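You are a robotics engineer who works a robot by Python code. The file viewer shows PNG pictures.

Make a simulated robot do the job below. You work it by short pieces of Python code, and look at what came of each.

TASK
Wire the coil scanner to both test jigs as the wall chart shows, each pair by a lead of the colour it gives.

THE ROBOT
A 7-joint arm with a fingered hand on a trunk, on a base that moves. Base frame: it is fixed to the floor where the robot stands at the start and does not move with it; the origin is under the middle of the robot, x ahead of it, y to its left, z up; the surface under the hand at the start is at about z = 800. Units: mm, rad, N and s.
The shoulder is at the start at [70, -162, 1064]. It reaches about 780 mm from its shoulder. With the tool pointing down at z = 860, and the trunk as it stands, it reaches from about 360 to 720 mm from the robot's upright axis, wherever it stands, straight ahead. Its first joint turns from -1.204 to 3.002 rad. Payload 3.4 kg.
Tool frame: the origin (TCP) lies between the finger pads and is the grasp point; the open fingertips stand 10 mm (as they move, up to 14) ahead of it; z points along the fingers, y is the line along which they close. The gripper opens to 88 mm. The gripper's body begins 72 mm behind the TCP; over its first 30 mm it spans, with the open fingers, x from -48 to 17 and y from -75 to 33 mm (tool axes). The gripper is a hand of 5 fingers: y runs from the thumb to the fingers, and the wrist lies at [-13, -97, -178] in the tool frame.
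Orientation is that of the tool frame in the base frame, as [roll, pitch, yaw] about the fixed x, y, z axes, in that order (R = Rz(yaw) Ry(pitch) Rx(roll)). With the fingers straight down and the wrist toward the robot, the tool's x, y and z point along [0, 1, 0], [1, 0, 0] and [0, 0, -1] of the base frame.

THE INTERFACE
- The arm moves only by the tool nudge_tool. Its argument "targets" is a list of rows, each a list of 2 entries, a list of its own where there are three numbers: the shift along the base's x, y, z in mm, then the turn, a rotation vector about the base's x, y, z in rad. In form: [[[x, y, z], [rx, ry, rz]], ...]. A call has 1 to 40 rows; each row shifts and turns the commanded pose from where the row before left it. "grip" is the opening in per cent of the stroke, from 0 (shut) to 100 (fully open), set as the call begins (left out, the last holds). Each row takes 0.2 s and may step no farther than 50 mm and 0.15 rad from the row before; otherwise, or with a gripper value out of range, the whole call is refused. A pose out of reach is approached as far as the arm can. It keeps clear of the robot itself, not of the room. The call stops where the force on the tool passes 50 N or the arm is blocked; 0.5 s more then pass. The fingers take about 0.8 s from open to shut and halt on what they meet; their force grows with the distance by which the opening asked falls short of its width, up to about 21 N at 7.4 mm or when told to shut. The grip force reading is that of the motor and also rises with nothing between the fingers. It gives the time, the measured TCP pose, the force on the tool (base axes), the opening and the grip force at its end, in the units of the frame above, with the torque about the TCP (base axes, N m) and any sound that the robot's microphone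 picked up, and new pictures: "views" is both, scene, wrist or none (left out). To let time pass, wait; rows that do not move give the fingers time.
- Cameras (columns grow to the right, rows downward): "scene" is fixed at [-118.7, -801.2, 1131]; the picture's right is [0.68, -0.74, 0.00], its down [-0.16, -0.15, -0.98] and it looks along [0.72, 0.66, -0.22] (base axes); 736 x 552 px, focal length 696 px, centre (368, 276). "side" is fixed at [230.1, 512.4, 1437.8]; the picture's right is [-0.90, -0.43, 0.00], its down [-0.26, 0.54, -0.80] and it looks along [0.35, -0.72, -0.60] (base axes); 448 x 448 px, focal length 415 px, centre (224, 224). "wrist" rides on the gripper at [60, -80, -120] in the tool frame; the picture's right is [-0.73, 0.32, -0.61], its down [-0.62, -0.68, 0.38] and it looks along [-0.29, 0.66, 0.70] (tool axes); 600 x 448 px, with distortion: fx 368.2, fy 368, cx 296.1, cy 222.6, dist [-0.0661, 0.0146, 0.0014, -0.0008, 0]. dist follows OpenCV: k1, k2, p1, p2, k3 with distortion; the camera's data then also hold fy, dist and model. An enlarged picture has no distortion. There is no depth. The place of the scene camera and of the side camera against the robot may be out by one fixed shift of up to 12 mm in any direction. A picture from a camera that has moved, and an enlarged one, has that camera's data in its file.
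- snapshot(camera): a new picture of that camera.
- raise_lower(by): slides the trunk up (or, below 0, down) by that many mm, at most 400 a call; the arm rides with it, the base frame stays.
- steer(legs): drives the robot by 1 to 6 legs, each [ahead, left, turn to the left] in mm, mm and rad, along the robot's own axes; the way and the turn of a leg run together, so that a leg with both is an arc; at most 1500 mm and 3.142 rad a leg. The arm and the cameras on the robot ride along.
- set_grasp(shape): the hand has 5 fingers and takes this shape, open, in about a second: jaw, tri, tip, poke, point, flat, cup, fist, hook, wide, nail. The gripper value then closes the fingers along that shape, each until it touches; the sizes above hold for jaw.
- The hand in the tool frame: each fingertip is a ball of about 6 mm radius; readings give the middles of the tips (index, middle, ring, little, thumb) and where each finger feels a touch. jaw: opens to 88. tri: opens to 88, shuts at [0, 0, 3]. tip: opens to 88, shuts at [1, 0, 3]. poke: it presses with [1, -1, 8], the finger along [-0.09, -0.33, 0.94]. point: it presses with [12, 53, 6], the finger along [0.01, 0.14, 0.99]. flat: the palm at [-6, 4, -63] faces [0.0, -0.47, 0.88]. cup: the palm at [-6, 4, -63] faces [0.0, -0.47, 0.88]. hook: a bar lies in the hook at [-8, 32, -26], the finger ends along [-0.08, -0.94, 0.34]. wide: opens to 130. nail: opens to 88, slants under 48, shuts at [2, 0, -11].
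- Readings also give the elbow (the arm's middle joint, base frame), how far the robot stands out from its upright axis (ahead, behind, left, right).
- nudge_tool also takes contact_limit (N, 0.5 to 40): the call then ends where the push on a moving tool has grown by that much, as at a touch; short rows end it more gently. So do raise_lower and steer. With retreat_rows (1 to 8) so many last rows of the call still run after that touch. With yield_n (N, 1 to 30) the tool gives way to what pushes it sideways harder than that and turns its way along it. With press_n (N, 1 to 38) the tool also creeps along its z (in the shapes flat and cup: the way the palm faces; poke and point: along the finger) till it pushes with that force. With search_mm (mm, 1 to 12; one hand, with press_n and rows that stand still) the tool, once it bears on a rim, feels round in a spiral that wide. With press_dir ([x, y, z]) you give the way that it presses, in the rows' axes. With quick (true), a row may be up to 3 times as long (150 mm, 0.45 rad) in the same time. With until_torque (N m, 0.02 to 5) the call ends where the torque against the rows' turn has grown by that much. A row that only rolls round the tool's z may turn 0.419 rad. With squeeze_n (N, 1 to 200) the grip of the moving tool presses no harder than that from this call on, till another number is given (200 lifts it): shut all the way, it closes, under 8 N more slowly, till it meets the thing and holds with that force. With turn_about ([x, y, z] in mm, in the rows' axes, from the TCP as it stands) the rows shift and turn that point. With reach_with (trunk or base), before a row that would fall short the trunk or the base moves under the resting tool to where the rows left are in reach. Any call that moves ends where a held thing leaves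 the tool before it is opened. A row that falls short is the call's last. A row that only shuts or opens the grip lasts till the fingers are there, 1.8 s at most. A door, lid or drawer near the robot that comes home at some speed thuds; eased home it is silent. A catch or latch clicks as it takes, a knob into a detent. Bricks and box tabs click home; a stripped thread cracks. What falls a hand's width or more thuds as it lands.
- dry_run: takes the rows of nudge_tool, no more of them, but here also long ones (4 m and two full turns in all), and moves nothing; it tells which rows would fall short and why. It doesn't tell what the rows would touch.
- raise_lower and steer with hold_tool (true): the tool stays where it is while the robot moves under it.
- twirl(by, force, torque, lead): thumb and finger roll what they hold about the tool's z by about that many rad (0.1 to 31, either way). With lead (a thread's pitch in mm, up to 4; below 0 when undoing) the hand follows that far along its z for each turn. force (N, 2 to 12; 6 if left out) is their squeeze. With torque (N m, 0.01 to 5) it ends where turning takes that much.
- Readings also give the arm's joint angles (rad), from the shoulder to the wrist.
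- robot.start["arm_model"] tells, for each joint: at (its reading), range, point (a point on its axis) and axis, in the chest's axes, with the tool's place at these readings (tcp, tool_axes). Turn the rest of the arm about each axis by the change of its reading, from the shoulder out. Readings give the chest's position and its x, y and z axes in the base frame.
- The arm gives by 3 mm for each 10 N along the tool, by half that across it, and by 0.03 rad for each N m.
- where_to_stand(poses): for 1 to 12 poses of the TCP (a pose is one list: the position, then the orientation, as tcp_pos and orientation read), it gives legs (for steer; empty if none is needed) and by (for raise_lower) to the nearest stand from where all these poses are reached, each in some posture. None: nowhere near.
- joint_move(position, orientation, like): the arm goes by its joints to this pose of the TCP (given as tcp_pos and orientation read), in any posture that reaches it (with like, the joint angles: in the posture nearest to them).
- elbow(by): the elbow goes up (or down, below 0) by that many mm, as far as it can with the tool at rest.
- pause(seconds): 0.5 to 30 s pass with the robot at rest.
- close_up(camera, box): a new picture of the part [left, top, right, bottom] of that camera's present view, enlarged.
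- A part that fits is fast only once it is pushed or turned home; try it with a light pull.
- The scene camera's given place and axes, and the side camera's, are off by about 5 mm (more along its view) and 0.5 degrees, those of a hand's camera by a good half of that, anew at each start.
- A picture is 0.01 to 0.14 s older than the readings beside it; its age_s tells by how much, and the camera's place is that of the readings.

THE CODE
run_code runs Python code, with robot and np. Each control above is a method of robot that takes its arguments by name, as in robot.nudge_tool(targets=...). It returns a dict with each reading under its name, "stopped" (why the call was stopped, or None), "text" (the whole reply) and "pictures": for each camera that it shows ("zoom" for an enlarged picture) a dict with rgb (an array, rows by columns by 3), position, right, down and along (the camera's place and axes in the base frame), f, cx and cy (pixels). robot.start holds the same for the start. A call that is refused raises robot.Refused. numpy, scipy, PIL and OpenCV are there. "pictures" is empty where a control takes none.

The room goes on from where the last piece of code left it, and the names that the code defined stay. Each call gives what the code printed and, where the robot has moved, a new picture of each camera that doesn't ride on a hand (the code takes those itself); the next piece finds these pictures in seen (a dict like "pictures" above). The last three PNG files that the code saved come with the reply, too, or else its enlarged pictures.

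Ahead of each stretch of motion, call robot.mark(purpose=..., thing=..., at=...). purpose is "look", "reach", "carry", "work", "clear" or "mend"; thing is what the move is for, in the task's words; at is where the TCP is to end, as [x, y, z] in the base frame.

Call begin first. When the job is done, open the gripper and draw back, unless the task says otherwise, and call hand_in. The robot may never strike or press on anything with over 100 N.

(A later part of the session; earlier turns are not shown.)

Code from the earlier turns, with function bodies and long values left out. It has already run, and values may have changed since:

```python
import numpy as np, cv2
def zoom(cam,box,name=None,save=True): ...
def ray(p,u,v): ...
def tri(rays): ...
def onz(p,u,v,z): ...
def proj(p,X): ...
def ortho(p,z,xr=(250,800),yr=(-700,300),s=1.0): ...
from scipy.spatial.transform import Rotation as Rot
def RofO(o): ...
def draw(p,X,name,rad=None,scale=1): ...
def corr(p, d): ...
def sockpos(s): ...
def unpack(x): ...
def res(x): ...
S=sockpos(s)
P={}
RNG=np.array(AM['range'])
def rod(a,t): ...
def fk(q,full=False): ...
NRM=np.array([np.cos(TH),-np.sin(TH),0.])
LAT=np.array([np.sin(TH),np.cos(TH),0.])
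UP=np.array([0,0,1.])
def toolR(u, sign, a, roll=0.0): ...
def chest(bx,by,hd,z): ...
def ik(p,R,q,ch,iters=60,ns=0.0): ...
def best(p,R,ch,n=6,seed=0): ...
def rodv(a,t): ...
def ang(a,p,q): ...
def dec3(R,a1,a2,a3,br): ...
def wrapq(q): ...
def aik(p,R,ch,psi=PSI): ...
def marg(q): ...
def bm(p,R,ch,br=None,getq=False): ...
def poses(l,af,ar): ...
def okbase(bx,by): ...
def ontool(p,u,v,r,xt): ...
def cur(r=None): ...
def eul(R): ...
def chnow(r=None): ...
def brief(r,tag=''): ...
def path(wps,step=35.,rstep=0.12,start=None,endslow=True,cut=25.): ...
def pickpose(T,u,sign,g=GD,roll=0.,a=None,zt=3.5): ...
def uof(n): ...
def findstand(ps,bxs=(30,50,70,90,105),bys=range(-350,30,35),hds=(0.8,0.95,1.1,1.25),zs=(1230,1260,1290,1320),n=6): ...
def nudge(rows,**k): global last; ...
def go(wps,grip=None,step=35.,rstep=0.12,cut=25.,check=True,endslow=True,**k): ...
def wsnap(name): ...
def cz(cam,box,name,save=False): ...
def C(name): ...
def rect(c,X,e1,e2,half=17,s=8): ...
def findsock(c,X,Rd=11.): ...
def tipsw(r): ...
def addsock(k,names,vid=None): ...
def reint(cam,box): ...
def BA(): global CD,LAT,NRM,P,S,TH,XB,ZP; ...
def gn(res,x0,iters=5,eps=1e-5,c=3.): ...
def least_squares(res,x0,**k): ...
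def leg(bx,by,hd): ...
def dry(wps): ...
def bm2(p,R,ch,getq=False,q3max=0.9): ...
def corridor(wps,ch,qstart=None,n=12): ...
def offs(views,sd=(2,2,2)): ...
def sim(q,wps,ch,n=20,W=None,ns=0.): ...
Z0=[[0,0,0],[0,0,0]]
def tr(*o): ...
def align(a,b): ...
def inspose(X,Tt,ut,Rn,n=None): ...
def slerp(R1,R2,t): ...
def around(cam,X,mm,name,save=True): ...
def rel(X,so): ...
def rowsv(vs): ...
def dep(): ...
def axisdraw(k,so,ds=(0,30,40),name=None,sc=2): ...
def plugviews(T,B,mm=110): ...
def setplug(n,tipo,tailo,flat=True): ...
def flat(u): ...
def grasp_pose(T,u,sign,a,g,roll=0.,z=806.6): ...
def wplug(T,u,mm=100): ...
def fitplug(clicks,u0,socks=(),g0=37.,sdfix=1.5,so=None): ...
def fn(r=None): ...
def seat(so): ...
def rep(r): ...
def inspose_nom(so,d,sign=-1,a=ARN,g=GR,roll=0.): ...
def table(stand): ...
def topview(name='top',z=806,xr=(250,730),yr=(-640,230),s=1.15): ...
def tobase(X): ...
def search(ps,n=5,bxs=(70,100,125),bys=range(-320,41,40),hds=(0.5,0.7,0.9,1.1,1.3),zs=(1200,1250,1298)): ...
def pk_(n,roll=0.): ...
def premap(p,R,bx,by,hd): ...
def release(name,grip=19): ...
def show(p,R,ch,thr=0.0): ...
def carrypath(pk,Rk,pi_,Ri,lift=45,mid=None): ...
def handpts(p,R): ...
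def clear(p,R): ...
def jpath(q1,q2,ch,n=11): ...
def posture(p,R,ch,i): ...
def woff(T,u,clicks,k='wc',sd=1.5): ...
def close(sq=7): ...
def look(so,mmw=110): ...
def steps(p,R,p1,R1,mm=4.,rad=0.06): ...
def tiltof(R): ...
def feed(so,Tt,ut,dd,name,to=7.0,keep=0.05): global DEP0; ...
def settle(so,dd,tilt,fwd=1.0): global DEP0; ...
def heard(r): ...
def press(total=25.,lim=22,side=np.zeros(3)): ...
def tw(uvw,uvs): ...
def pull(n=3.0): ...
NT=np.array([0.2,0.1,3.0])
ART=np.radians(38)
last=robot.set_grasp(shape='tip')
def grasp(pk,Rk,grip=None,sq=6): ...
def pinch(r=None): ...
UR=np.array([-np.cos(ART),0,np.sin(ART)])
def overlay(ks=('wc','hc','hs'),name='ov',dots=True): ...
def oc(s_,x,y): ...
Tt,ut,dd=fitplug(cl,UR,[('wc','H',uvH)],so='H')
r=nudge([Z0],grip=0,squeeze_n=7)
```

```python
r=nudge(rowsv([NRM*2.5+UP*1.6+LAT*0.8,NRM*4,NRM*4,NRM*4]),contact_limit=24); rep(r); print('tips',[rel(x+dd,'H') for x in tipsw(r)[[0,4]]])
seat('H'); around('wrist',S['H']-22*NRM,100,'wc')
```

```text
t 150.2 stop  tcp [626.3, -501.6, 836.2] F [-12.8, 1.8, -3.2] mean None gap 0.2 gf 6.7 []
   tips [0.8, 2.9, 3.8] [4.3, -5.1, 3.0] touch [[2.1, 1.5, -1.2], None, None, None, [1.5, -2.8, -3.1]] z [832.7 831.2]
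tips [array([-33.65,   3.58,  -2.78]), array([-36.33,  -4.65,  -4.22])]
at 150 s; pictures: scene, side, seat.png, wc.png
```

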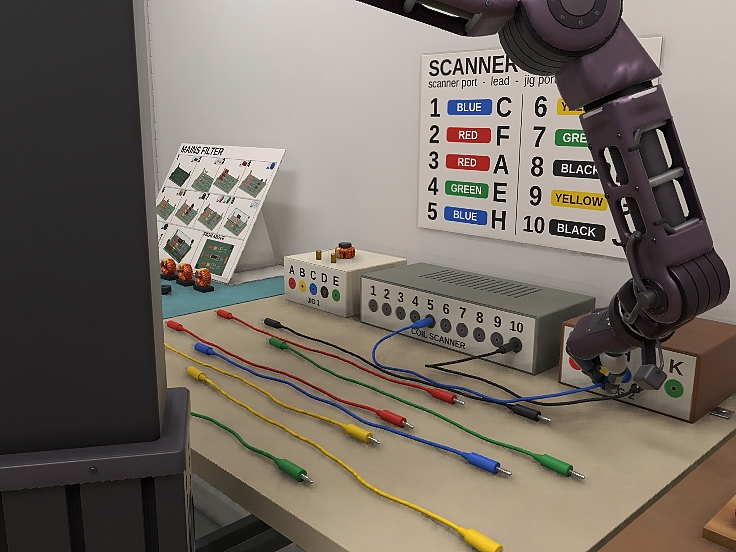

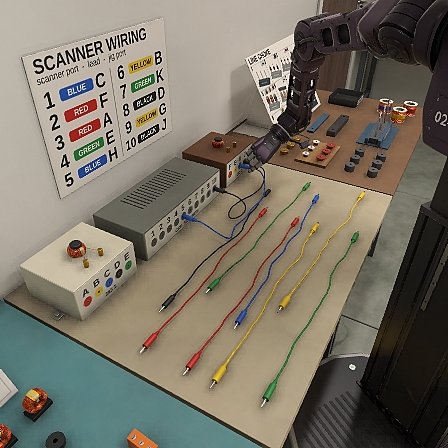

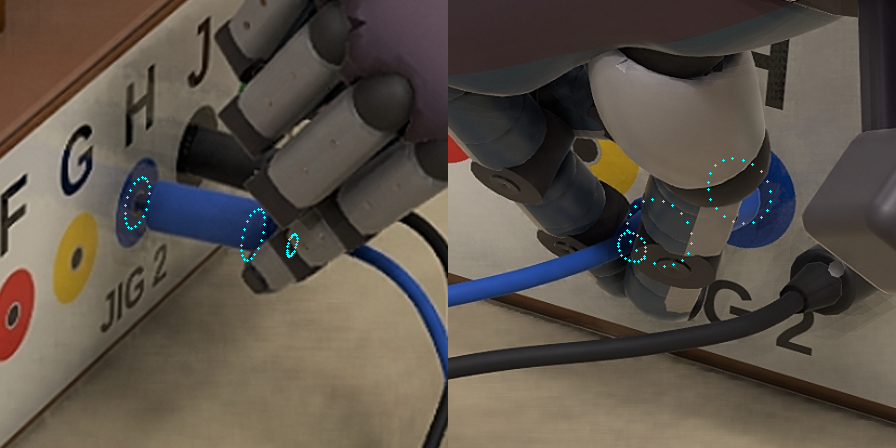

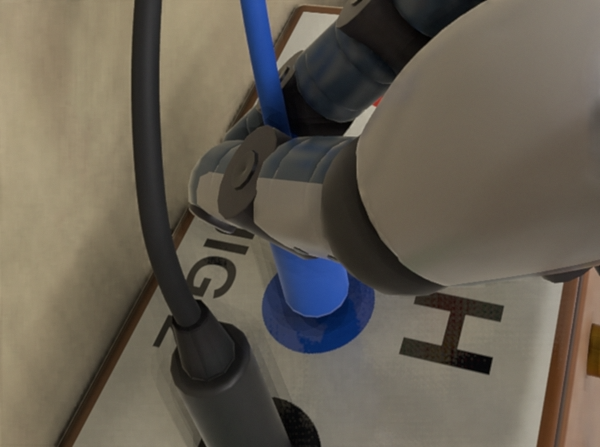

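```python
r=nudge(rowsv([-UP*2.2+LAT*0.6+NRM*1.5,NRM*3.5-UP*0.6]),contact_limit=14); rep(r); print('tips',[rel(x+dd,'H') for x in tipsw(r)[[0,4]]])
seat('H'); around('wrist',S['H']-22*NRM,100,'wc')
```

```text
t 151.2 stop  tcp [633.2, -501.1, 832.1] F [-12.3, 0.7, 0.2] mean None gap 0.2 gf 7.4 ['heard: snap']
   tips [1.5, 2.0, 3.1] [4.2, -3.5, 3.2] touch [[1.0, 2.7, -2.8], None, None, None, [1.1, -3.0, -4.2]] z [828.7 827. ]
tips [array([-27.71,   3.57,  -6.74]), array([-29.39,  -2.08,  -8.43])]
at 151 s; pictures: scene, side, seat.png, wc.png
```

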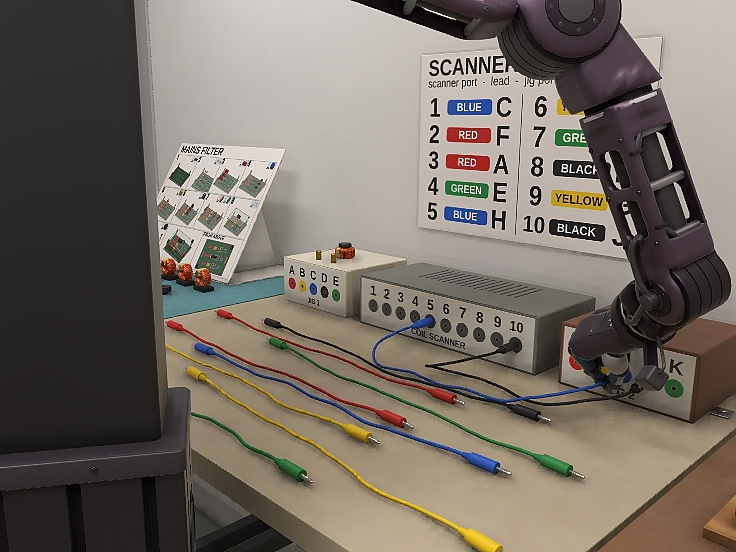

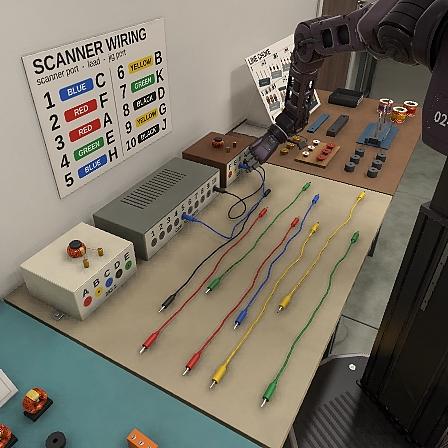

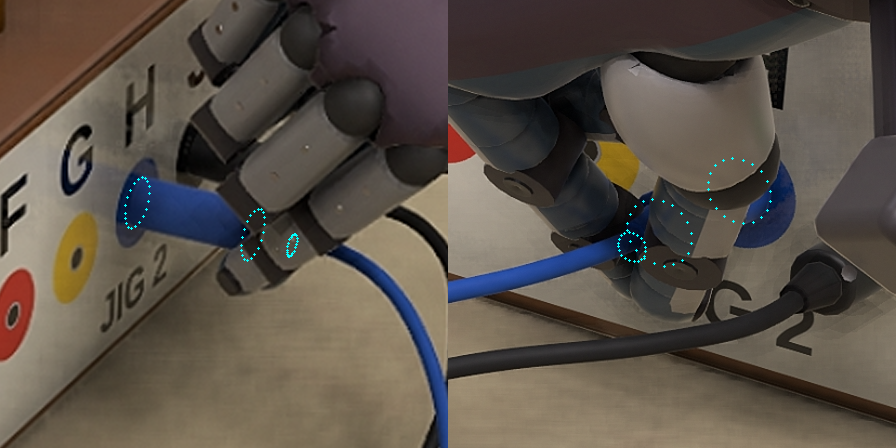

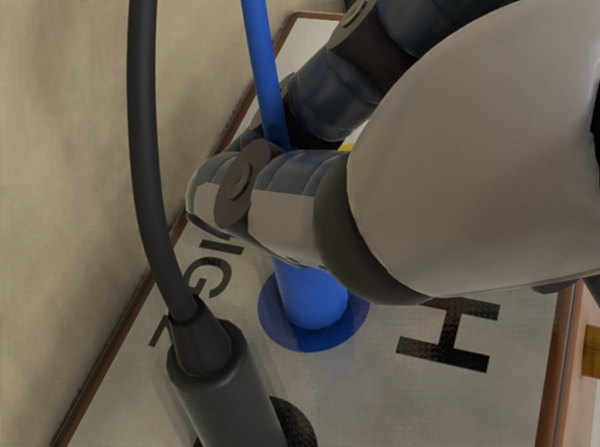

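```python
DEP0=cur()[0]@NRM-16
robot.mark(purpose='work',thing='blue lead in jig port H, light pull',at=(cur()[0]-NRM*6).round(1).tolist())
pull(2.5); print('tips',[rel(x+dd,'H') for x in tipsw(last)[[0,4]]])
p,R=release('blue lead in port H',grip=18)
r=go([(p+[-3,0,26],R),(p+[-40,10,70],R)],step=22,cut=15)
seat('H'); topview()
```

```text
t 153.3 stop  tcp [629.8, -500.4, 831.1] F [2.2, -2.1, 0.4] mean [1.14, -1.28, -0.16] gap 0.2 gf 7.0 []
   tips [1.5, 2.0, 3.1] [1.0, -5.0, 2.5] touch [[1.2, 0.3, -3.6], None, None, None, [-0.4, -3.2, -1.9]] z [827.7 828.5]
pull 2.3 depth 12.6
tips [array([-31.13,   4.05,  -7.73]), array([-30.59,  -2.93,  -6.93])]
t 154.4 stop  tcp [627.9, -498.7, 832.8] F [0.3, -0.5, -0.4] mean [0.77, -0.84, -1.59] gap 15.6 gf 0.0 []
   tips [0.1, 13.7, 3.2] [-0.3, -15.6, 3.4] touch None z [830.2 830.3]
go 7 rows; err [-0.6  0.3  1.4] [-0.002 -0.    -0.   ]  t 156.1 stop None tcp [587.3, -488.4, 904.2] F [1.0, -0.8, 0.6] gap 15.5 gf 0.1
at 156 s; pictures: scene, side, seat.png, top.png
```

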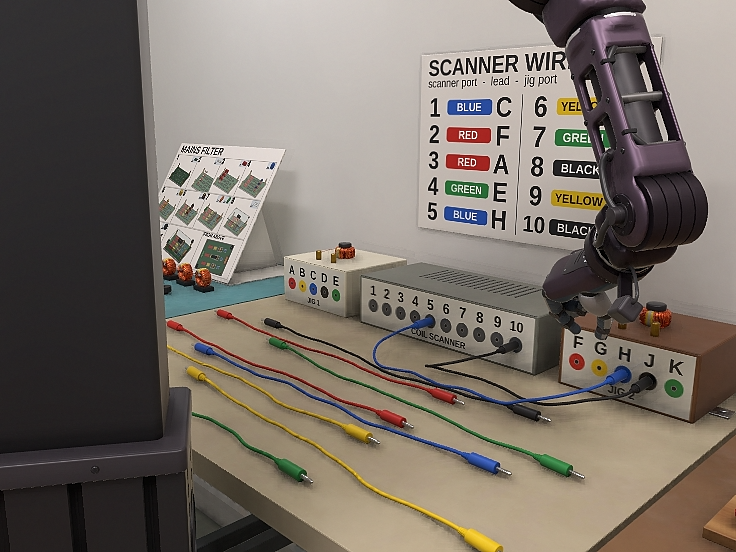

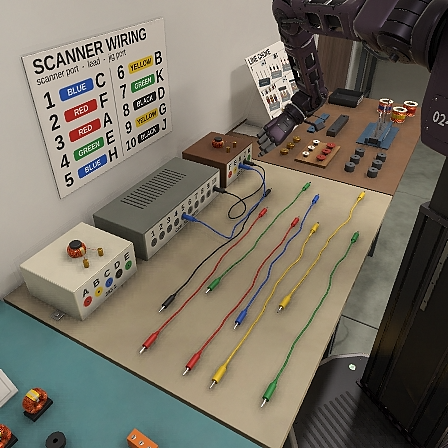

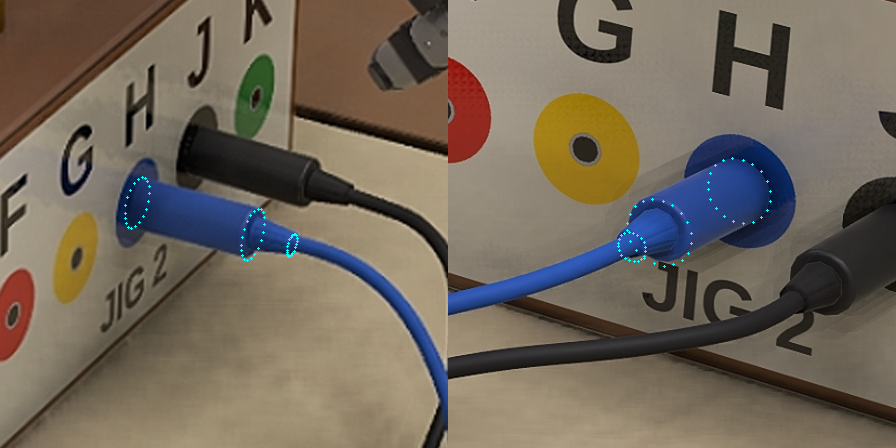

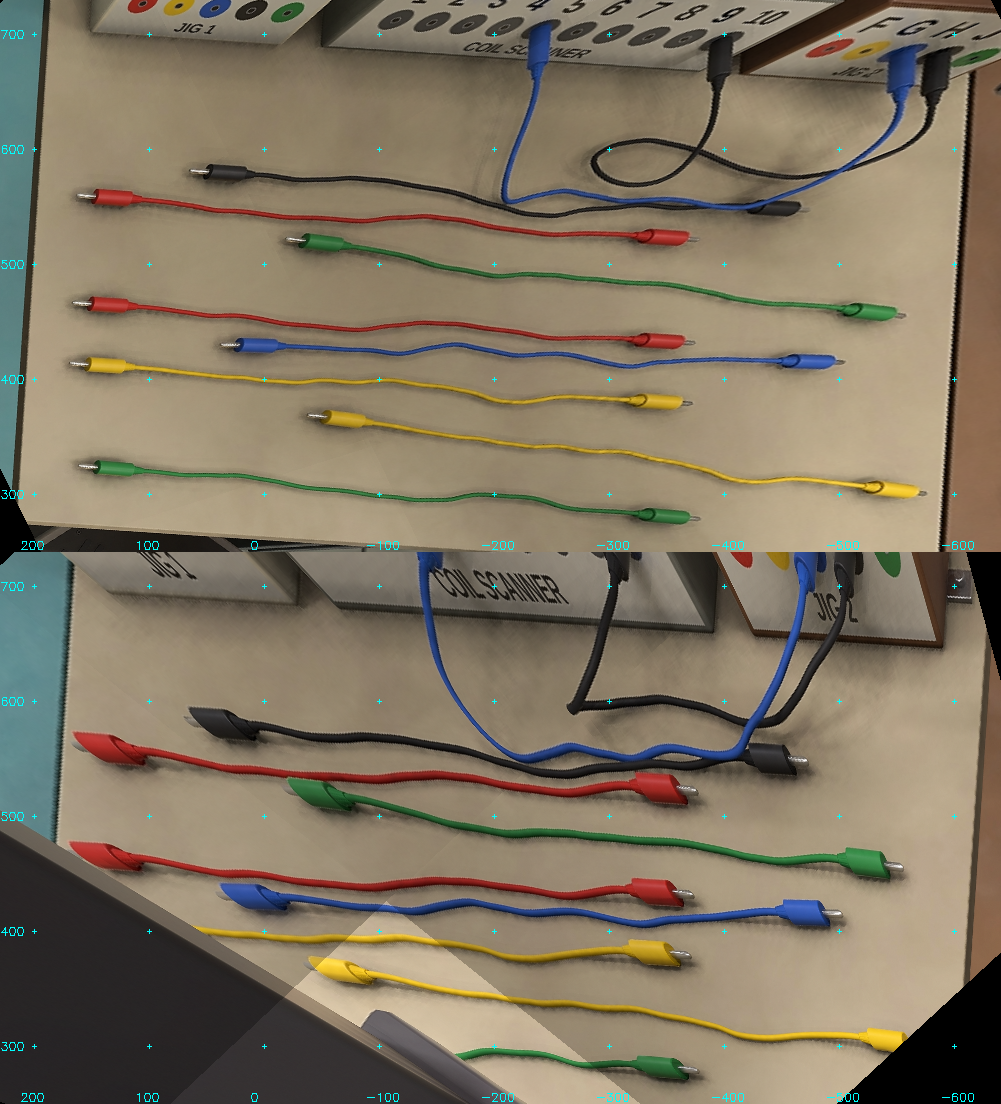

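```python
plugviews(*P['K2R'],mm=190)
```

```text
hc [[468.0, 313.0], [278.0, 246.0]]
hs [[254.0, 198.0], [200.0, 258.0]]
at 156 s; pictures: hc.png, hs.png
```

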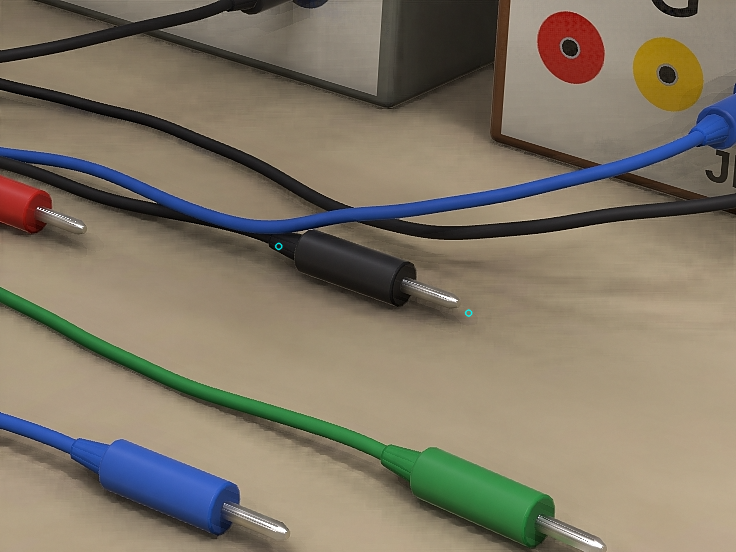

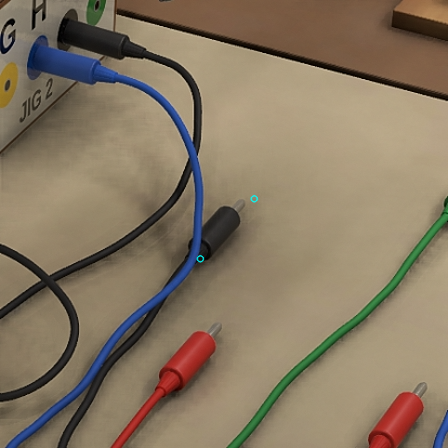

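```python
def trace(k1,poly1,k2,poly2):
    c1,c2=C(k1),C(k2); p2=np.array(poly2,float); t=np.linspace(0,len(p2)-1,300); d2=np.c_[np.interp(t,range(len(p2)),p2[:,0]),np.interp(t,range(len(p2)),p2[:,1])]
    r2=[ray(c2,*q) for q in d2]; out=[]
    for q in poly1:
        r1=ray(c1,*q); sol_=[tri([r1,r]) for r in r2]; sc=[e[0]+max(0,801-X[2])+max(0,X[2]-870) for X,e in sol_]; i=int(np.argmin(sc)); out.append(sol_[i][0]); print(q,sol_[i][0].round(0),round(sc[i],1))
    return np.array(out)
BC=trace('hc',[(100,172),(150,193),(200,214),(250,226),(300,222),(350,214),(400,211),(450,203),(500,194),(550,184),(600,172),(650,157)],'hs',[(60,412),(85,385),(110,343),(135,318),(160,298),(182,275),(194,250),(198,220),(198,185),(192,152),(178,117),(155,92),(115,75)])
T,e=tr(('hc',(459,304)),('hs',(244,201))); B=onz(C('hc'),268,238,806.3); print(T,e,B,np.linalg.norm(T-B)); P['K2R']=(T,B)
```

```text
(100, 172) [ 555. -359.  808.] 0.0
(150, 193) [ 551. -378.  808.] 0.0
(200, 214) [ 550. -394.  807.] 0.0
(250, 226) [ 550. -410.  809.] 0.0
(300, 222) [ 552. -424.  813.] 0.1
(350, 214) [ 556. -436.  818.] 0.1
(400, 211) [ 560. -448.  820.] 0.1
(450, 203) [ 566. -459.  824.] 0.1
(500, 194) [ 572. -470.  828.] 0.1
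(550, 184) [ 580. -479.  831.] 0.2
(600, 172) [ 589. -489.  834.] 0.1
(650, 157) [ 601. -496.  837.] 0.1
[ 547.125 -472.957  806.507] [0. 0.] [ 550.643 -415.296  806.3  ] 57.76884021497067
at 156 s; pictures: none, as the robot has not moved
```

```python
u=flat(uof('K2R')); pk,Rk=grasp_pose(T,u,-1,ART,41,z=807.3); p,R=cur()
robot.mark(purpose='reach',thing='second black lead, right plug',at=pk.round(1).tolist())
a_=pk+[-15,-24,14]
r=go([(pk+[-15,-30,62],Rk),(a_,Rk)],grip=22,step=28,cut=25); print(r['joint angles'])
r=go([(pk+[0,-16,12],Rk),(pk+[0.5,-6,5],Rk)],step=7,cut=4,check=False); rep(r)
wplug(T,u); around('scene',T-30*u+[0,0,15],150,'hc'); around('side',T-30*u+[0,0,15],150,'hs')
```

```text
DRY would fall short: row 14 (row 14: joint 6 at its end (1 is at the shoulder); short by 5.0 mm and 0.122 rad; another posture of the arm reaches the last pose; with reach_with the robot looks for a place from which the rows are in reach)
fingertips at the last pose, as now bent (base frame): [[549.0, -457.0, 821.0], [533.0, -436.0, 859.0], [530.0, -442.0, 873.0], [529.0, -445.0, 883.0], [520.0, -455.0, 821.0]]
Traceback (most recent call last):
  File "code108", line 5, in <module>
    r=go([(pk+[-15,-30,62],Rk),(a_,Rk)],grip=22,step=28,cut=25); print(r['joint angles'])
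  File "code24", line 7, in go
    if 'every row is in reach' not in d['text']: print('DRY',d['text']); raise RuntimeError('dry run')
                                                                         ^^^^^^^^^^^^^^^^^^^^^^^^^^^^^
RuntimeError: dry run
at 156 s; pictures: scene, side
```

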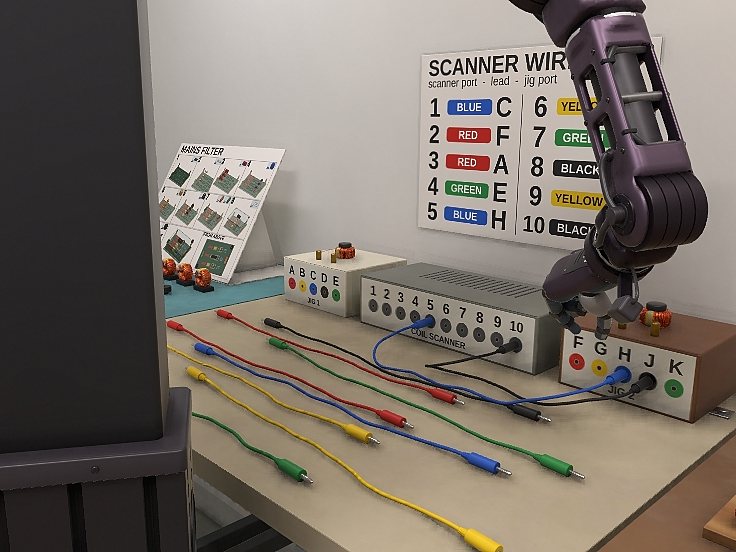

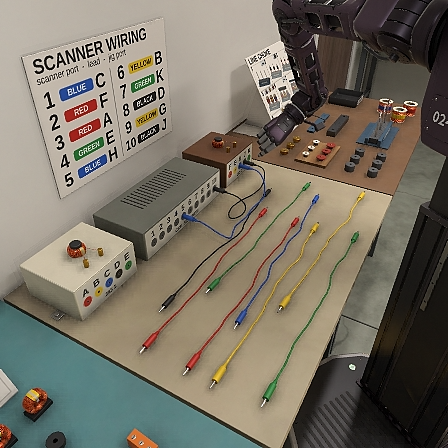

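```python
def okrows(w,**k):
    rows,_=path(w,**k)
    if len(rows)>40: return False
    return 'every row is in reach' in robot.dry_run(targets=rows)['text']
def untilt(R,u,da): return rod(np.cross(UP,u),da)@R if (rod(np.cross(UP,u),da)@R)[2,2]<R[2,2] else rod(np.cross(UP,u),-da)@R
for da in (0.15,0.3,0.45):
    w=[(pk+[-15,-30,60],untilt(Rk,u,da)),(a_,Rk)]
    qs=sim(last['joint angles'],w,chnow()); ok=okrows(w,step=28); print(da,ok,qs[-1].round(2),marg(qs).min())
    if ok: break
if ok:
    r=go(w,grip=22,step=28,cut=25); print(r['joint angles'])
    r=go([(pk+[0,-16,12],Rk),(pk+[0.5,-6,5],Rk)],step=7,cut=4,check=False); rep(r)
    wplug(T,u); around('scene',T-30*u+[0,0,15],150,'hc'); around('side',T-30*u+[0,0,15],150,'hs')
```

```text
0.15 True [-0.51  1.32 -0.81  1.91  0.11 -1.47  2.  ] -0.05318759707560505
go 18 rows; err [ 0.9  1.  -0.2] [ 0.002 -0.001  0.003]  t 160.3 stop None tcp [535.5, -453.3, 823.6] F [0.6, -0.9, -0.1] gap 18.0 gf 0.0
[0.63, 1.34, -2.15, 1.908, 0.237, -1.414, 2.302]
go 7 rows; err [-0.  -0.9 -1. ] [ 0.002 -0.001  0.003]  t 162.1 stop None tcp [550.1, -437.2, 813.8] F [0.3, 0.2, 0.7] gap 18.0 gf 0.1
t 162.1 stop  tcp [550.1, -437.2, 813.8] F [0.3, 0.2, 0.7] mean None gap 18.0 gf 0.1 []
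   tips [0.2, 15.6, 4.1] [-0.8, -16.4, 2.8] touch None z [810.5 812.1]
[[338.0, 309.0], [319.0, 261.0], [275.0, 153.0], [258.0, 110.0]]
at 162 s; pictures: scene, side, wc.png, hc.png, hs.png
```

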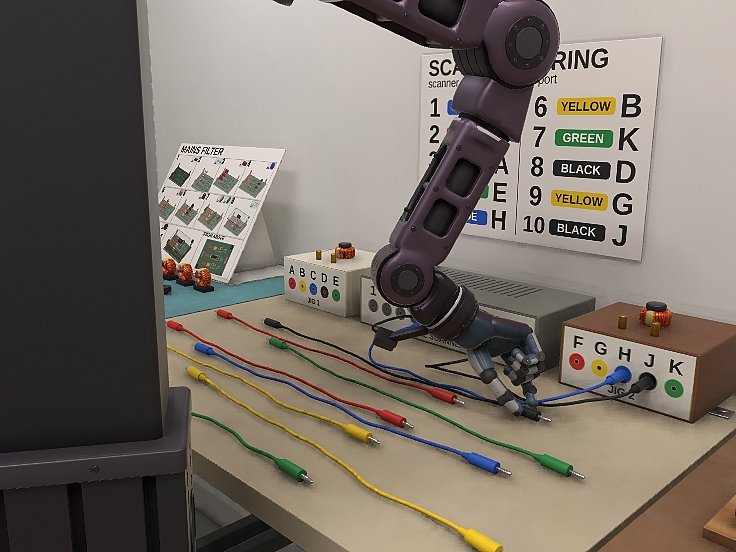

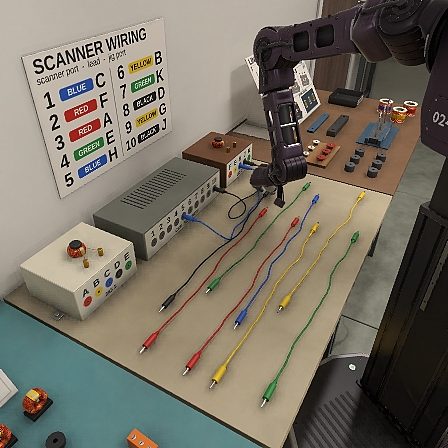

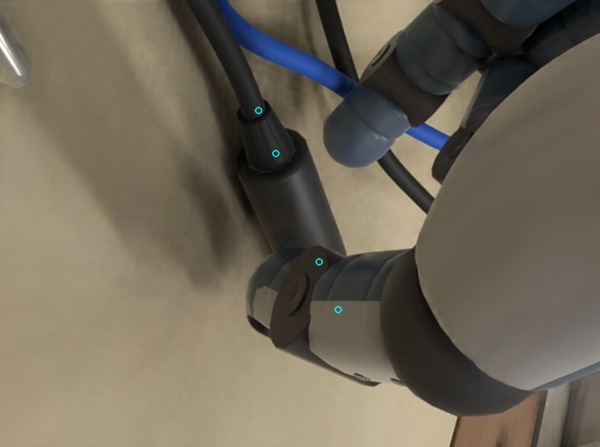

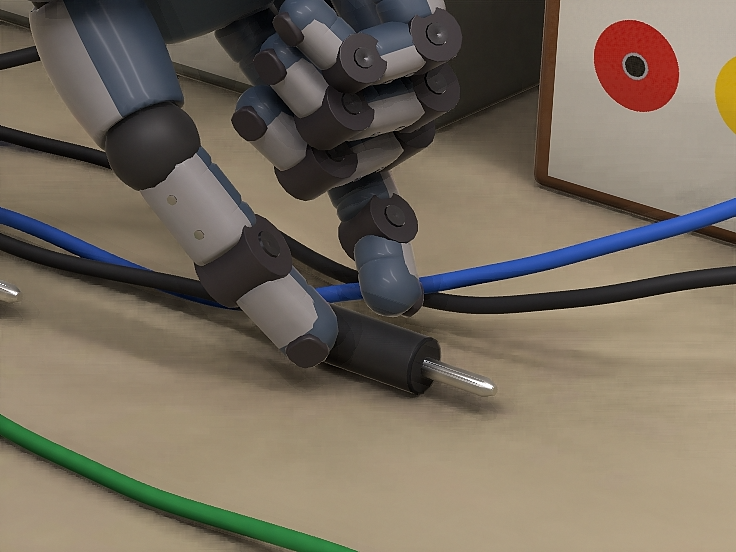

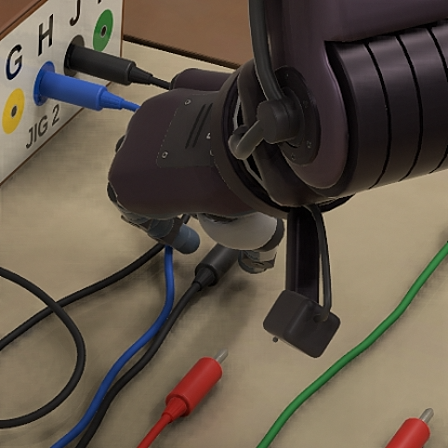

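```python
d=woff(T,u,[(57,(254,110)),(46.5,(272,155))])
pk,Rk=grasp_pose(T+d,u,-1,ART,40.5,z=807.3)
r=go([(pk+[0,0,1.5],Rk)],step=4,check=False); ok=close(5)
if ok:
    p,R=cur(); robot.mark(purpose='carry',thing='second black lead to scanner port 8',at=(S['8']-24*NRM).round(1).tolist())
    r=go([(p+[-8,0,12],R),(p+[-12,8,38],R)],step=12,cut=8); rep(r)
    p,R=cur(); Tt=NT+40.5*UR; ut=UR.copy(); dd=np.zeros(3)
    around('wrist',p+R@(Tt-22*ut),100,'wc',False); around('scene',p+R@(Tt-22*ut),130,'hc',False); overlay(('wc','hc'),dots=False)
```

```text
woff [-0.7 -0.2 -0.2] [-0.  -0.1  0.1  0.  -0.4 -0.1 -0.2]
go 4 rows; err [-0.1  1.2  1. ] [-0.011  0.002 -0.006]  t 163.3 stop None tcp [548.8, -429.9, 812.3] F [-0.8, -0.5, -0.2] gap 18.0 gf 0.0
t 164.2 stop  tcp [548.0, -429.8, 810.6] F [-0.3, -0.5, 0.1] mean [0.02, -0.04, 0.16] gap 18.0 gf 0.1 []
   tips [0.3, 15.6, 2.4] [-0.8, -16.4, 2.8] touch None z [808.5 808.9]
t 164.9 stop  tcp [547.7, -430.5, 808.3] F [0.1, -0.3, 3.7] mean [0.44, 0.12, 2.53] gap 18.2 gf 0.1 []
   tips [0.3, 15.6, 2.4] [-0.8, -16.4, 2.8] touch [[2.0, 16.9, 9.5], None, None, None, [2.5, -18.9, 9.7]] z [806.2 806.6]
t 166.1 stop  tcp [548.9, -429.8, 810.2] F [1.4, 0.2, 3.8] mean [1.47, 0.35, 4.75] gap 0.0 gf 4.5 []
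   tips [0.3, 9.9, 4.7] [0.1, -8.7, 3.5] touch [[0.6, 8.4, 7.4], None, None, None, [-0.7, -4.9, 3.9]] z [806.4 807.4]
grasp ok False
at 166 s; pictures: scene, side
```

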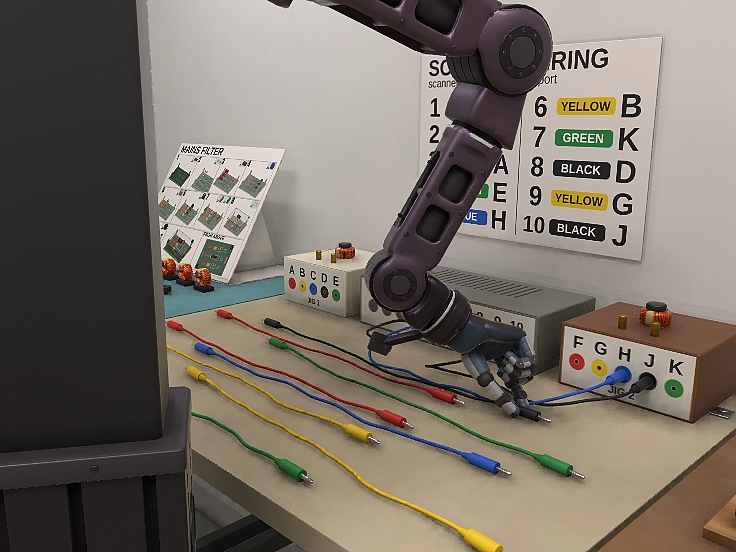

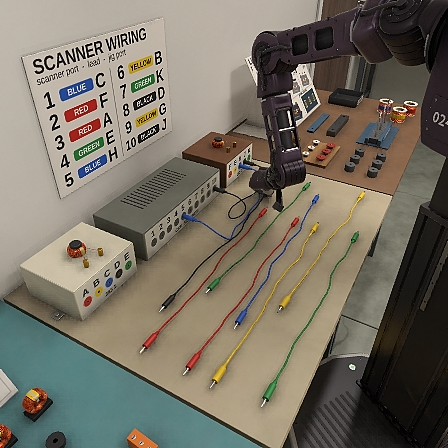

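```python
import inspect
p,R=cur(); G=p+R@pinch()
around('wrist',G,130,'wc');around('scene',G,150,'hc');around('side',G,200,'hs')
print(G, P['K2R'])
```

```text
[ 549.647 -432.304  806.015] (array([ 547.125, -472.957,  806.507]), array([ 550.643, -415.296,  806.3  ]))
at 166 s; pictures: wc.png, hc.png, hs.png
```

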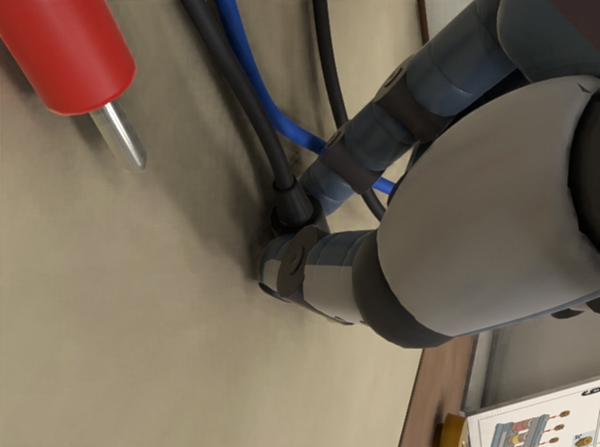

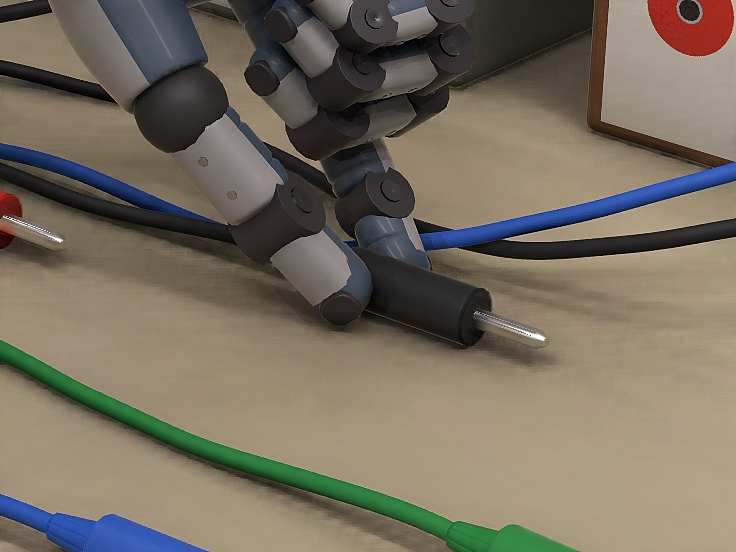

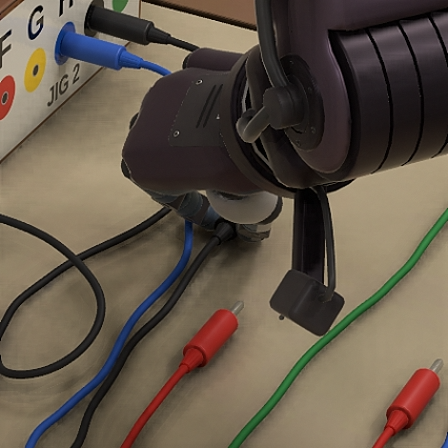

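```python
topview()
p,R=cur()
print({k:v.round(1).tolist() for k,v in S.items()})
u=uof('K2R'); T=P['K2R'][0]
Tt=pinch()+41*(R.T@flat(u)); ut=R.T@flat(u); print(Tt,ut,UR)
for a in (38,):
    pi_,Ri=inspose(S['8']-NRM*10,Tt,ut,toolR(NRM,-1,np.radians(a)))
    w=[(p+[-8,0,12],R),(p+[-12,8,38],R),(pi_-NRM*45+UP*14,slerp(R,Ri,0.9)),(pi_,Ri)]
    print(pi_,okrows(w)); dry(w)
robot.snapshot(camera='side')['pictures']['side']['rgb'].shape
```

```text
{'A': [703.5, 125.7, 836.3], 'B': [701.6, 95.8, 836.3], 'C': [699.6, 65.9, 836.3], 'D': [697.6, 35.9, 836.3], 'E': [695.7, 6.0, 836.3], '1': [689.8, -83.8, 836.3], '2': [687.8, -113.7, 836.3], '3': [685.8, -143.6, 836.3], '4': [683.9, -173.6, 836.3], '5': [681.9, -203.5, 836.3], '6': [679.9, -233.5, 836.3], '7': [678.0, -263.4, 836.3], '8': [676.0, -293.3, 836.3], '9': [674.0, -323.3, 836.3], '10': [672.0, -353.2, 836.3], 'F': [666.1, -443.0, 836.3], 'G': [664.2, -472.9, 836.3], 'H': [662.2, -502.8, 836.3], 'J': [660.2, -532.8, 836.3], 'K': [658.3, -562.7, 836.3]}
[-31.334   1.13   30.389] [-0.781  0.006  0.624] [-0.788  0.     0.616]
[ 622.589 -290.698  840.489] False
at 166 s; pictures: scene, side, top.png
```

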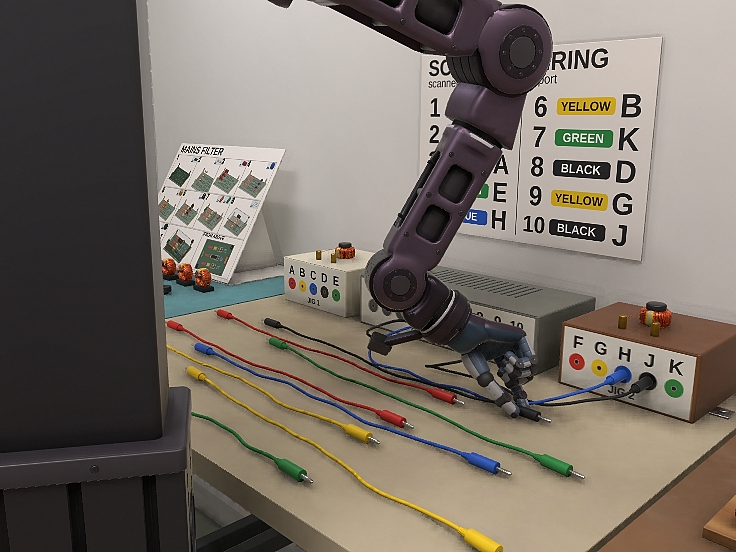

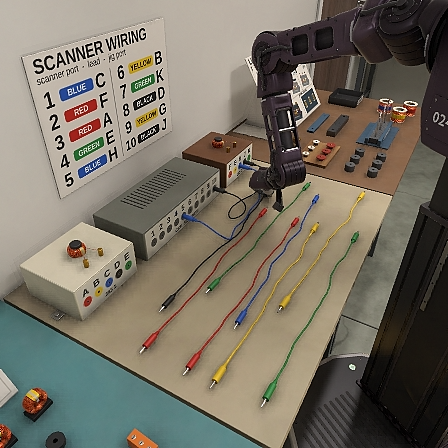

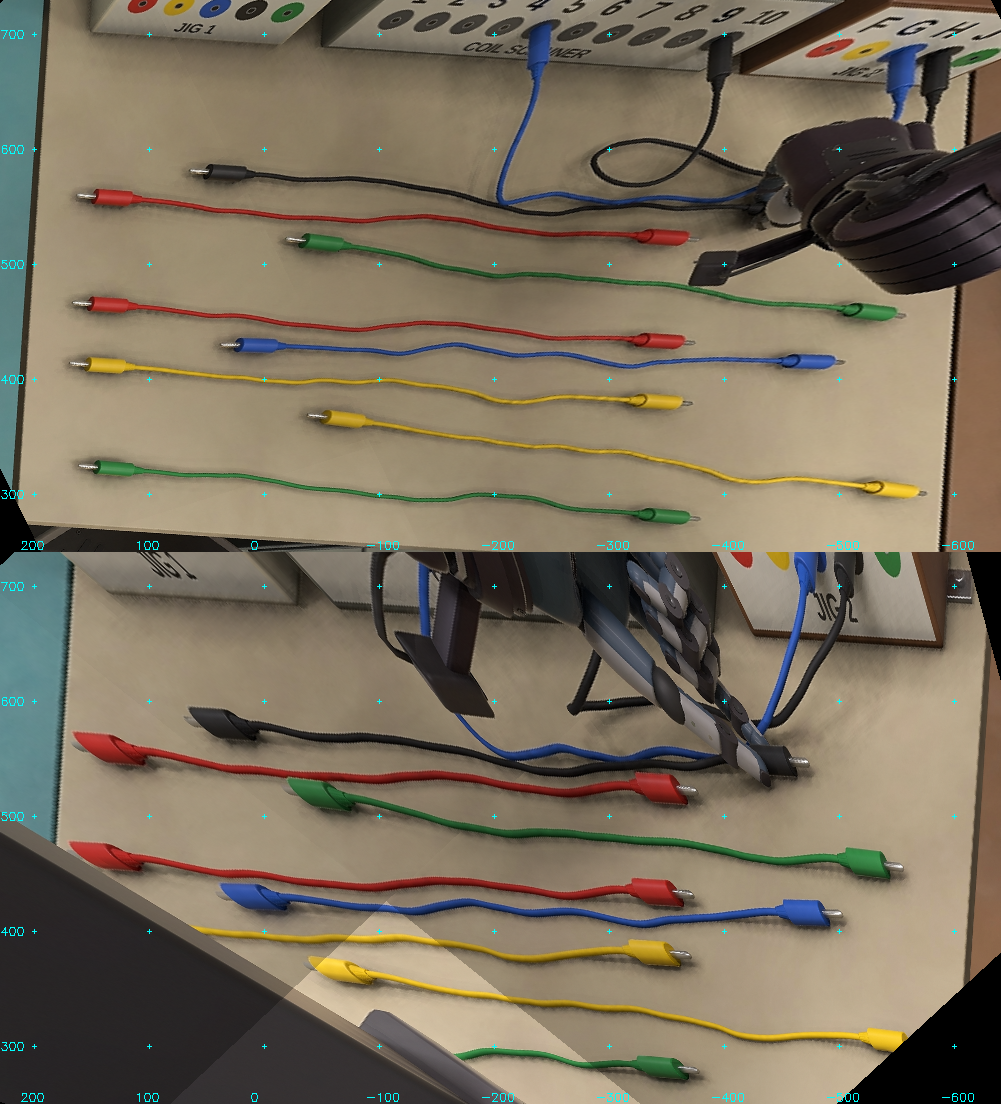

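```python
print(dry(w))
```

```text
would fall short: row 2, 3, 4 (row 2: joint 3, 6 at its end (1 is at the shoulder); short by 19.0 mm and 0.0 rad; another posture of the arm reaches the last pose; with reach_with the robot looks for a place from which the rows are in reach)
fingertips at the last pose, as now bent (base frame): [[626.0, -282.0, 835.0], [602.0, -293.0, 876.0], [608.0, -297.0, 890.0], [612.0, -297.0, 899.0], [623.0, -301.0, 837.0]]
at 166 s; pictures: scene, side
```

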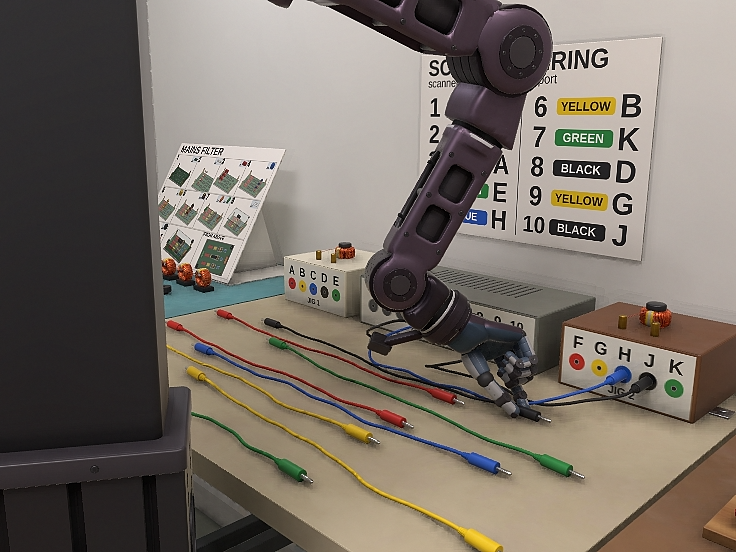

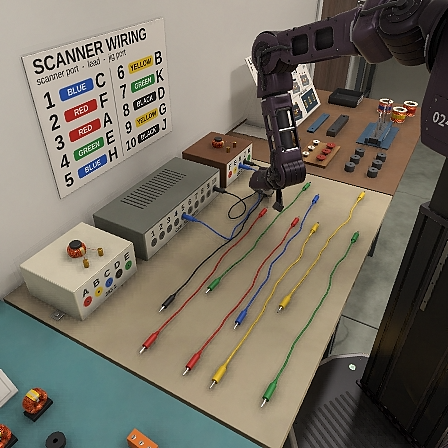

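```python
print(RNG)
q0=last['joint angles']; ch=chnow()
Rz=lambda a: Rot.from_euler('z',a).as_matrix()
for name,w in {
 'a':[(p+[-2,2,14],untilt(R,u,0.06)),(p+[-2,14,38],Rz(0.25)@untilt(R,u,0.12)),(pi_-NRM*50+UP*14-LAT*25,slerp(R,Ri,0.85)),(pi_,Ri)],
 'b':[(p+[-2,2,14],Rz(0.05)@R),(p+[-2,14,38],Rz(0.35)@R),(pi_-NRM*50+UP*14-LAT*25,slerp(R,Ri,0.85)),(pi_,Ri)],
 'c':[(p+[0,0,14],Rz(0.05)@untilt(R,u,0.06)),(p+[4,14,42],Rz(0.35)@untilt(R,u,0.12)),(pi_-NRM*45+UP*18-LAT*25,slerp(R,Ri,0.85)),(pi_,Ri)]}.items():
    qs=sim(q0,w,ch); print(name,okrows(w)); print(qs[::20].round(2),marg(qs).min().round(2))
```

```text
[[-1.152  2.967]
 [-0.401  2.566]
 [-2.566  2.566]
 [ 0.035  2.513]
 [-2.862  2.862]
 [-1.414  1.414]
 [-3.002  3.002]]
a True
[[ 0.71  1.27 -2.18  1.84  0.32 -1.41  2.27]
 [-0.61  1.9  -3.15  1.93 -1.09 -1.33  3.56]
 [-0.49  2.   -3.3   2.07 -1.41 -1.41  3.49]
 [-0.49  1.68 -3.62  2.01 -2.06 -1.6   3.2 ]
 [-0.46  1.62 -3.72  1.76 -2.23 -1.45  3.31]] -1.15
b False
[[ 0.71  1.27 -2.18  1.84  0.32 -1.41  2.27]
 [-0.64  1.86 -3.14  1.92 -1.07 -1.37  3.52]
 [-0.57  1.89 -3.28  2.06 -1.36 -1.51  3.46]
 [-0.5   1.63 -3.66  2.01 -2.03 -1.63  3.25]
 [-0.48  1.57 -3.76  1.76 -2.19 -1.49  3.35]] -1.19
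c True
[[ 0.71  1.27 -2.18  1.84  0.32 -1.41  2.27]
 [-0.62  1.91 -3.16  1.93 -1.15 -1.34  3.55]
 [-0.46  2.02 -3.35  2.07 -1.52 -1.4   3.44]
 [-0.45  1.73 -3.62  2.01 -2.1  -1.55  3.17]
 [-0.45  1.66 -3.69  1.76 -2.26 -1.41  3.27]] -1.12
at 166 s; pictures: scene, side
```

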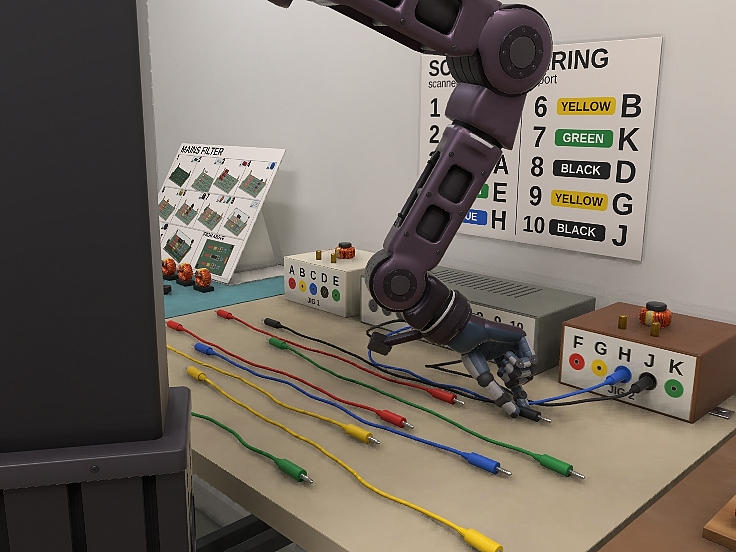

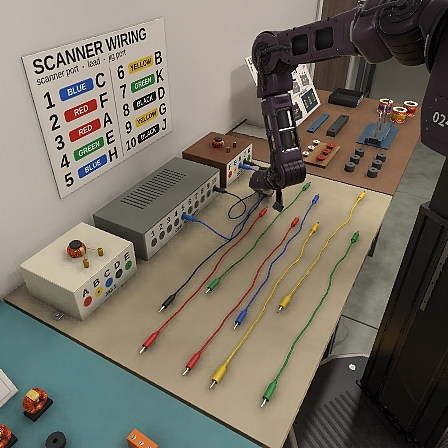

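```python
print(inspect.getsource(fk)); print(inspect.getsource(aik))
import ast,textwrap,builtins,types
used=set()
for n,f in list(globals().items()):
    if isinstance(f,types.FunctionType) and f.__globals__ is globals():
        def names(co):
            s=set()
            import dis
            for i in dis.get_instructions(co):
                if i.opname in('LOAD_GLOBAL','STORE_GLOBAL'): s.add(i.argval)
            for c in co.co_consts:
                if isinstance(c,types.CodeType): s|=names(c)
            return s
        used|=names(f.__code__)
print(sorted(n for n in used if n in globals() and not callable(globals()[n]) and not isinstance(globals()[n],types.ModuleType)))
print(robot.start['arm_model'])
```

```text
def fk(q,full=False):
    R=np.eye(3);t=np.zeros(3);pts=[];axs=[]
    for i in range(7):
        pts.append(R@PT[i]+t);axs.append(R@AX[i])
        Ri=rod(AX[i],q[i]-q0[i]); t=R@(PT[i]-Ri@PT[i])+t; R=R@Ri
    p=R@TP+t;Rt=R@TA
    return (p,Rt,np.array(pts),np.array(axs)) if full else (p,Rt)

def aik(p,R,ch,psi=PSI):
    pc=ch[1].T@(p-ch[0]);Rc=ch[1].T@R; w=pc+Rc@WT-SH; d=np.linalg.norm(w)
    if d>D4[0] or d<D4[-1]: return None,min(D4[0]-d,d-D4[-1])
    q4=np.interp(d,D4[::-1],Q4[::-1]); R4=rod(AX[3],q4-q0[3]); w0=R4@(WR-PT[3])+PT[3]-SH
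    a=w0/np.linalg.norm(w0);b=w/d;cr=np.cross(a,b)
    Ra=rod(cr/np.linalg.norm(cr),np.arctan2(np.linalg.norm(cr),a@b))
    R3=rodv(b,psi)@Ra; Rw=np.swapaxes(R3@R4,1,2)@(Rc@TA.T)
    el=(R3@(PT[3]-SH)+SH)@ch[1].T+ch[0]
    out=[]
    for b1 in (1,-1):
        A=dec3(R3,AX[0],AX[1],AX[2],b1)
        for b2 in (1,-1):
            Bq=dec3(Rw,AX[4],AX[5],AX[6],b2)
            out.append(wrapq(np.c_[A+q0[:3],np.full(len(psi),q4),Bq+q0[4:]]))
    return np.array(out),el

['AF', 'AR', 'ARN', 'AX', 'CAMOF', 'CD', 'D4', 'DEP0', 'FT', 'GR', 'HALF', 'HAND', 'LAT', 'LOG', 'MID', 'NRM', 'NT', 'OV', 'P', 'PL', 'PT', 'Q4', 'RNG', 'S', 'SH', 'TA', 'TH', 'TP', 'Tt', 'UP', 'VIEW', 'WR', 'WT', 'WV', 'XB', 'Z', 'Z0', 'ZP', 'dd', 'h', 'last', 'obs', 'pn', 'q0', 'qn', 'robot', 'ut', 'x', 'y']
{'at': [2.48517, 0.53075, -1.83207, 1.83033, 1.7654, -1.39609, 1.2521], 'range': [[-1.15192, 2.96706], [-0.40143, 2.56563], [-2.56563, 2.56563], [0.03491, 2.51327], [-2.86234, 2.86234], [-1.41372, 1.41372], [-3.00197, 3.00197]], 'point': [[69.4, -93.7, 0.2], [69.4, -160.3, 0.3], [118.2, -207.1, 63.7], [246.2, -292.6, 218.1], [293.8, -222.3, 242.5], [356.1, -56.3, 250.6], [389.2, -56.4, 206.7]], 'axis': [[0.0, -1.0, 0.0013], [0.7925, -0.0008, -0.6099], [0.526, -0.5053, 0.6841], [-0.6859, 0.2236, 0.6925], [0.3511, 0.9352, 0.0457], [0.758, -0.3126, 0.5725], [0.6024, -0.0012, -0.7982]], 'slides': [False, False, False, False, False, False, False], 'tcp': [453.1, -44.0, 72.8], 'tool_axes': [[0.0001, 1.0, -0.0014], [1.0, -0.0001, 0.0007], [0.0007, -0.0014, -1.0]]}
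at 166 s; pictures: none, as the robot has not moved
```

```python
q0=np.array(robot.start['arm_model']['at'],float)
qq=last['joint angles']; ch=chnow(); print(ch[1]@fk(qq)[0]+ch[0],p)
W_={
 'a':[(p+[-2,2,14],untilt(R,u,0.06)),(p+[-2,14,38],Rz(0.25)@untilt(R,u,0.12)),(pi_-NRM*50+UP*14-LAT*25,slerp(R,Ri,0.85)),(pi_,Ri)],
 'c':[(p+[0,0,14],Rz(0.05)@untilt(R,u,0.06)),(p+[4,14,42],Rz(0.35)@untilt(R,u,0.12)),(pi_-NRM*45+UP*18-LAT*25,slerp(R,Ri,0.85)),(pi_,Ri)]}
for name,w in W_.items():
    qs=sim(qq,w,ch); print(name,okrows(w)); print(qs[::20].round(2),marg(qs).min().round(2))
```

```text
[ 548.37  -429.349  810.373] [ 548.9 -429.8  810.2]
a True
[[ 0.71  1.27 -2.18  1.84  0.32 -1.41  2.27]
 [ 0.73  1.35 -2.18  1.92  0.26 -1.4   2.29]
 [ 0.73  1.45 -2.23  2.06 -0.04 -1.39  2.21]
 [ 0.78  1.47 -2.33  2.   -0.85 -1.16  1.71]
 [ 0.85  1.46 -2.3   1.75 -1.1  -0.86  1.85]] -0.01
c True
[[ 0.71  1.27 -2.18  1.84  0.32 -1.41  2.27]
 [ 0.72  1.35 -2.2   1.92  0.21 -1.39  2.28]
 [ 0.73  1.48 -2.24  2.06 -0.14 -1.36  2.17]
 [ 0.78  1.49 -2.3   2.   -0.85 -1.13  1.71]
 [ 0.83  1.47 -2.27  1.75 -1.11 -0.86  1.85]] 0.01
at 166 s; pictures: scene, side
```

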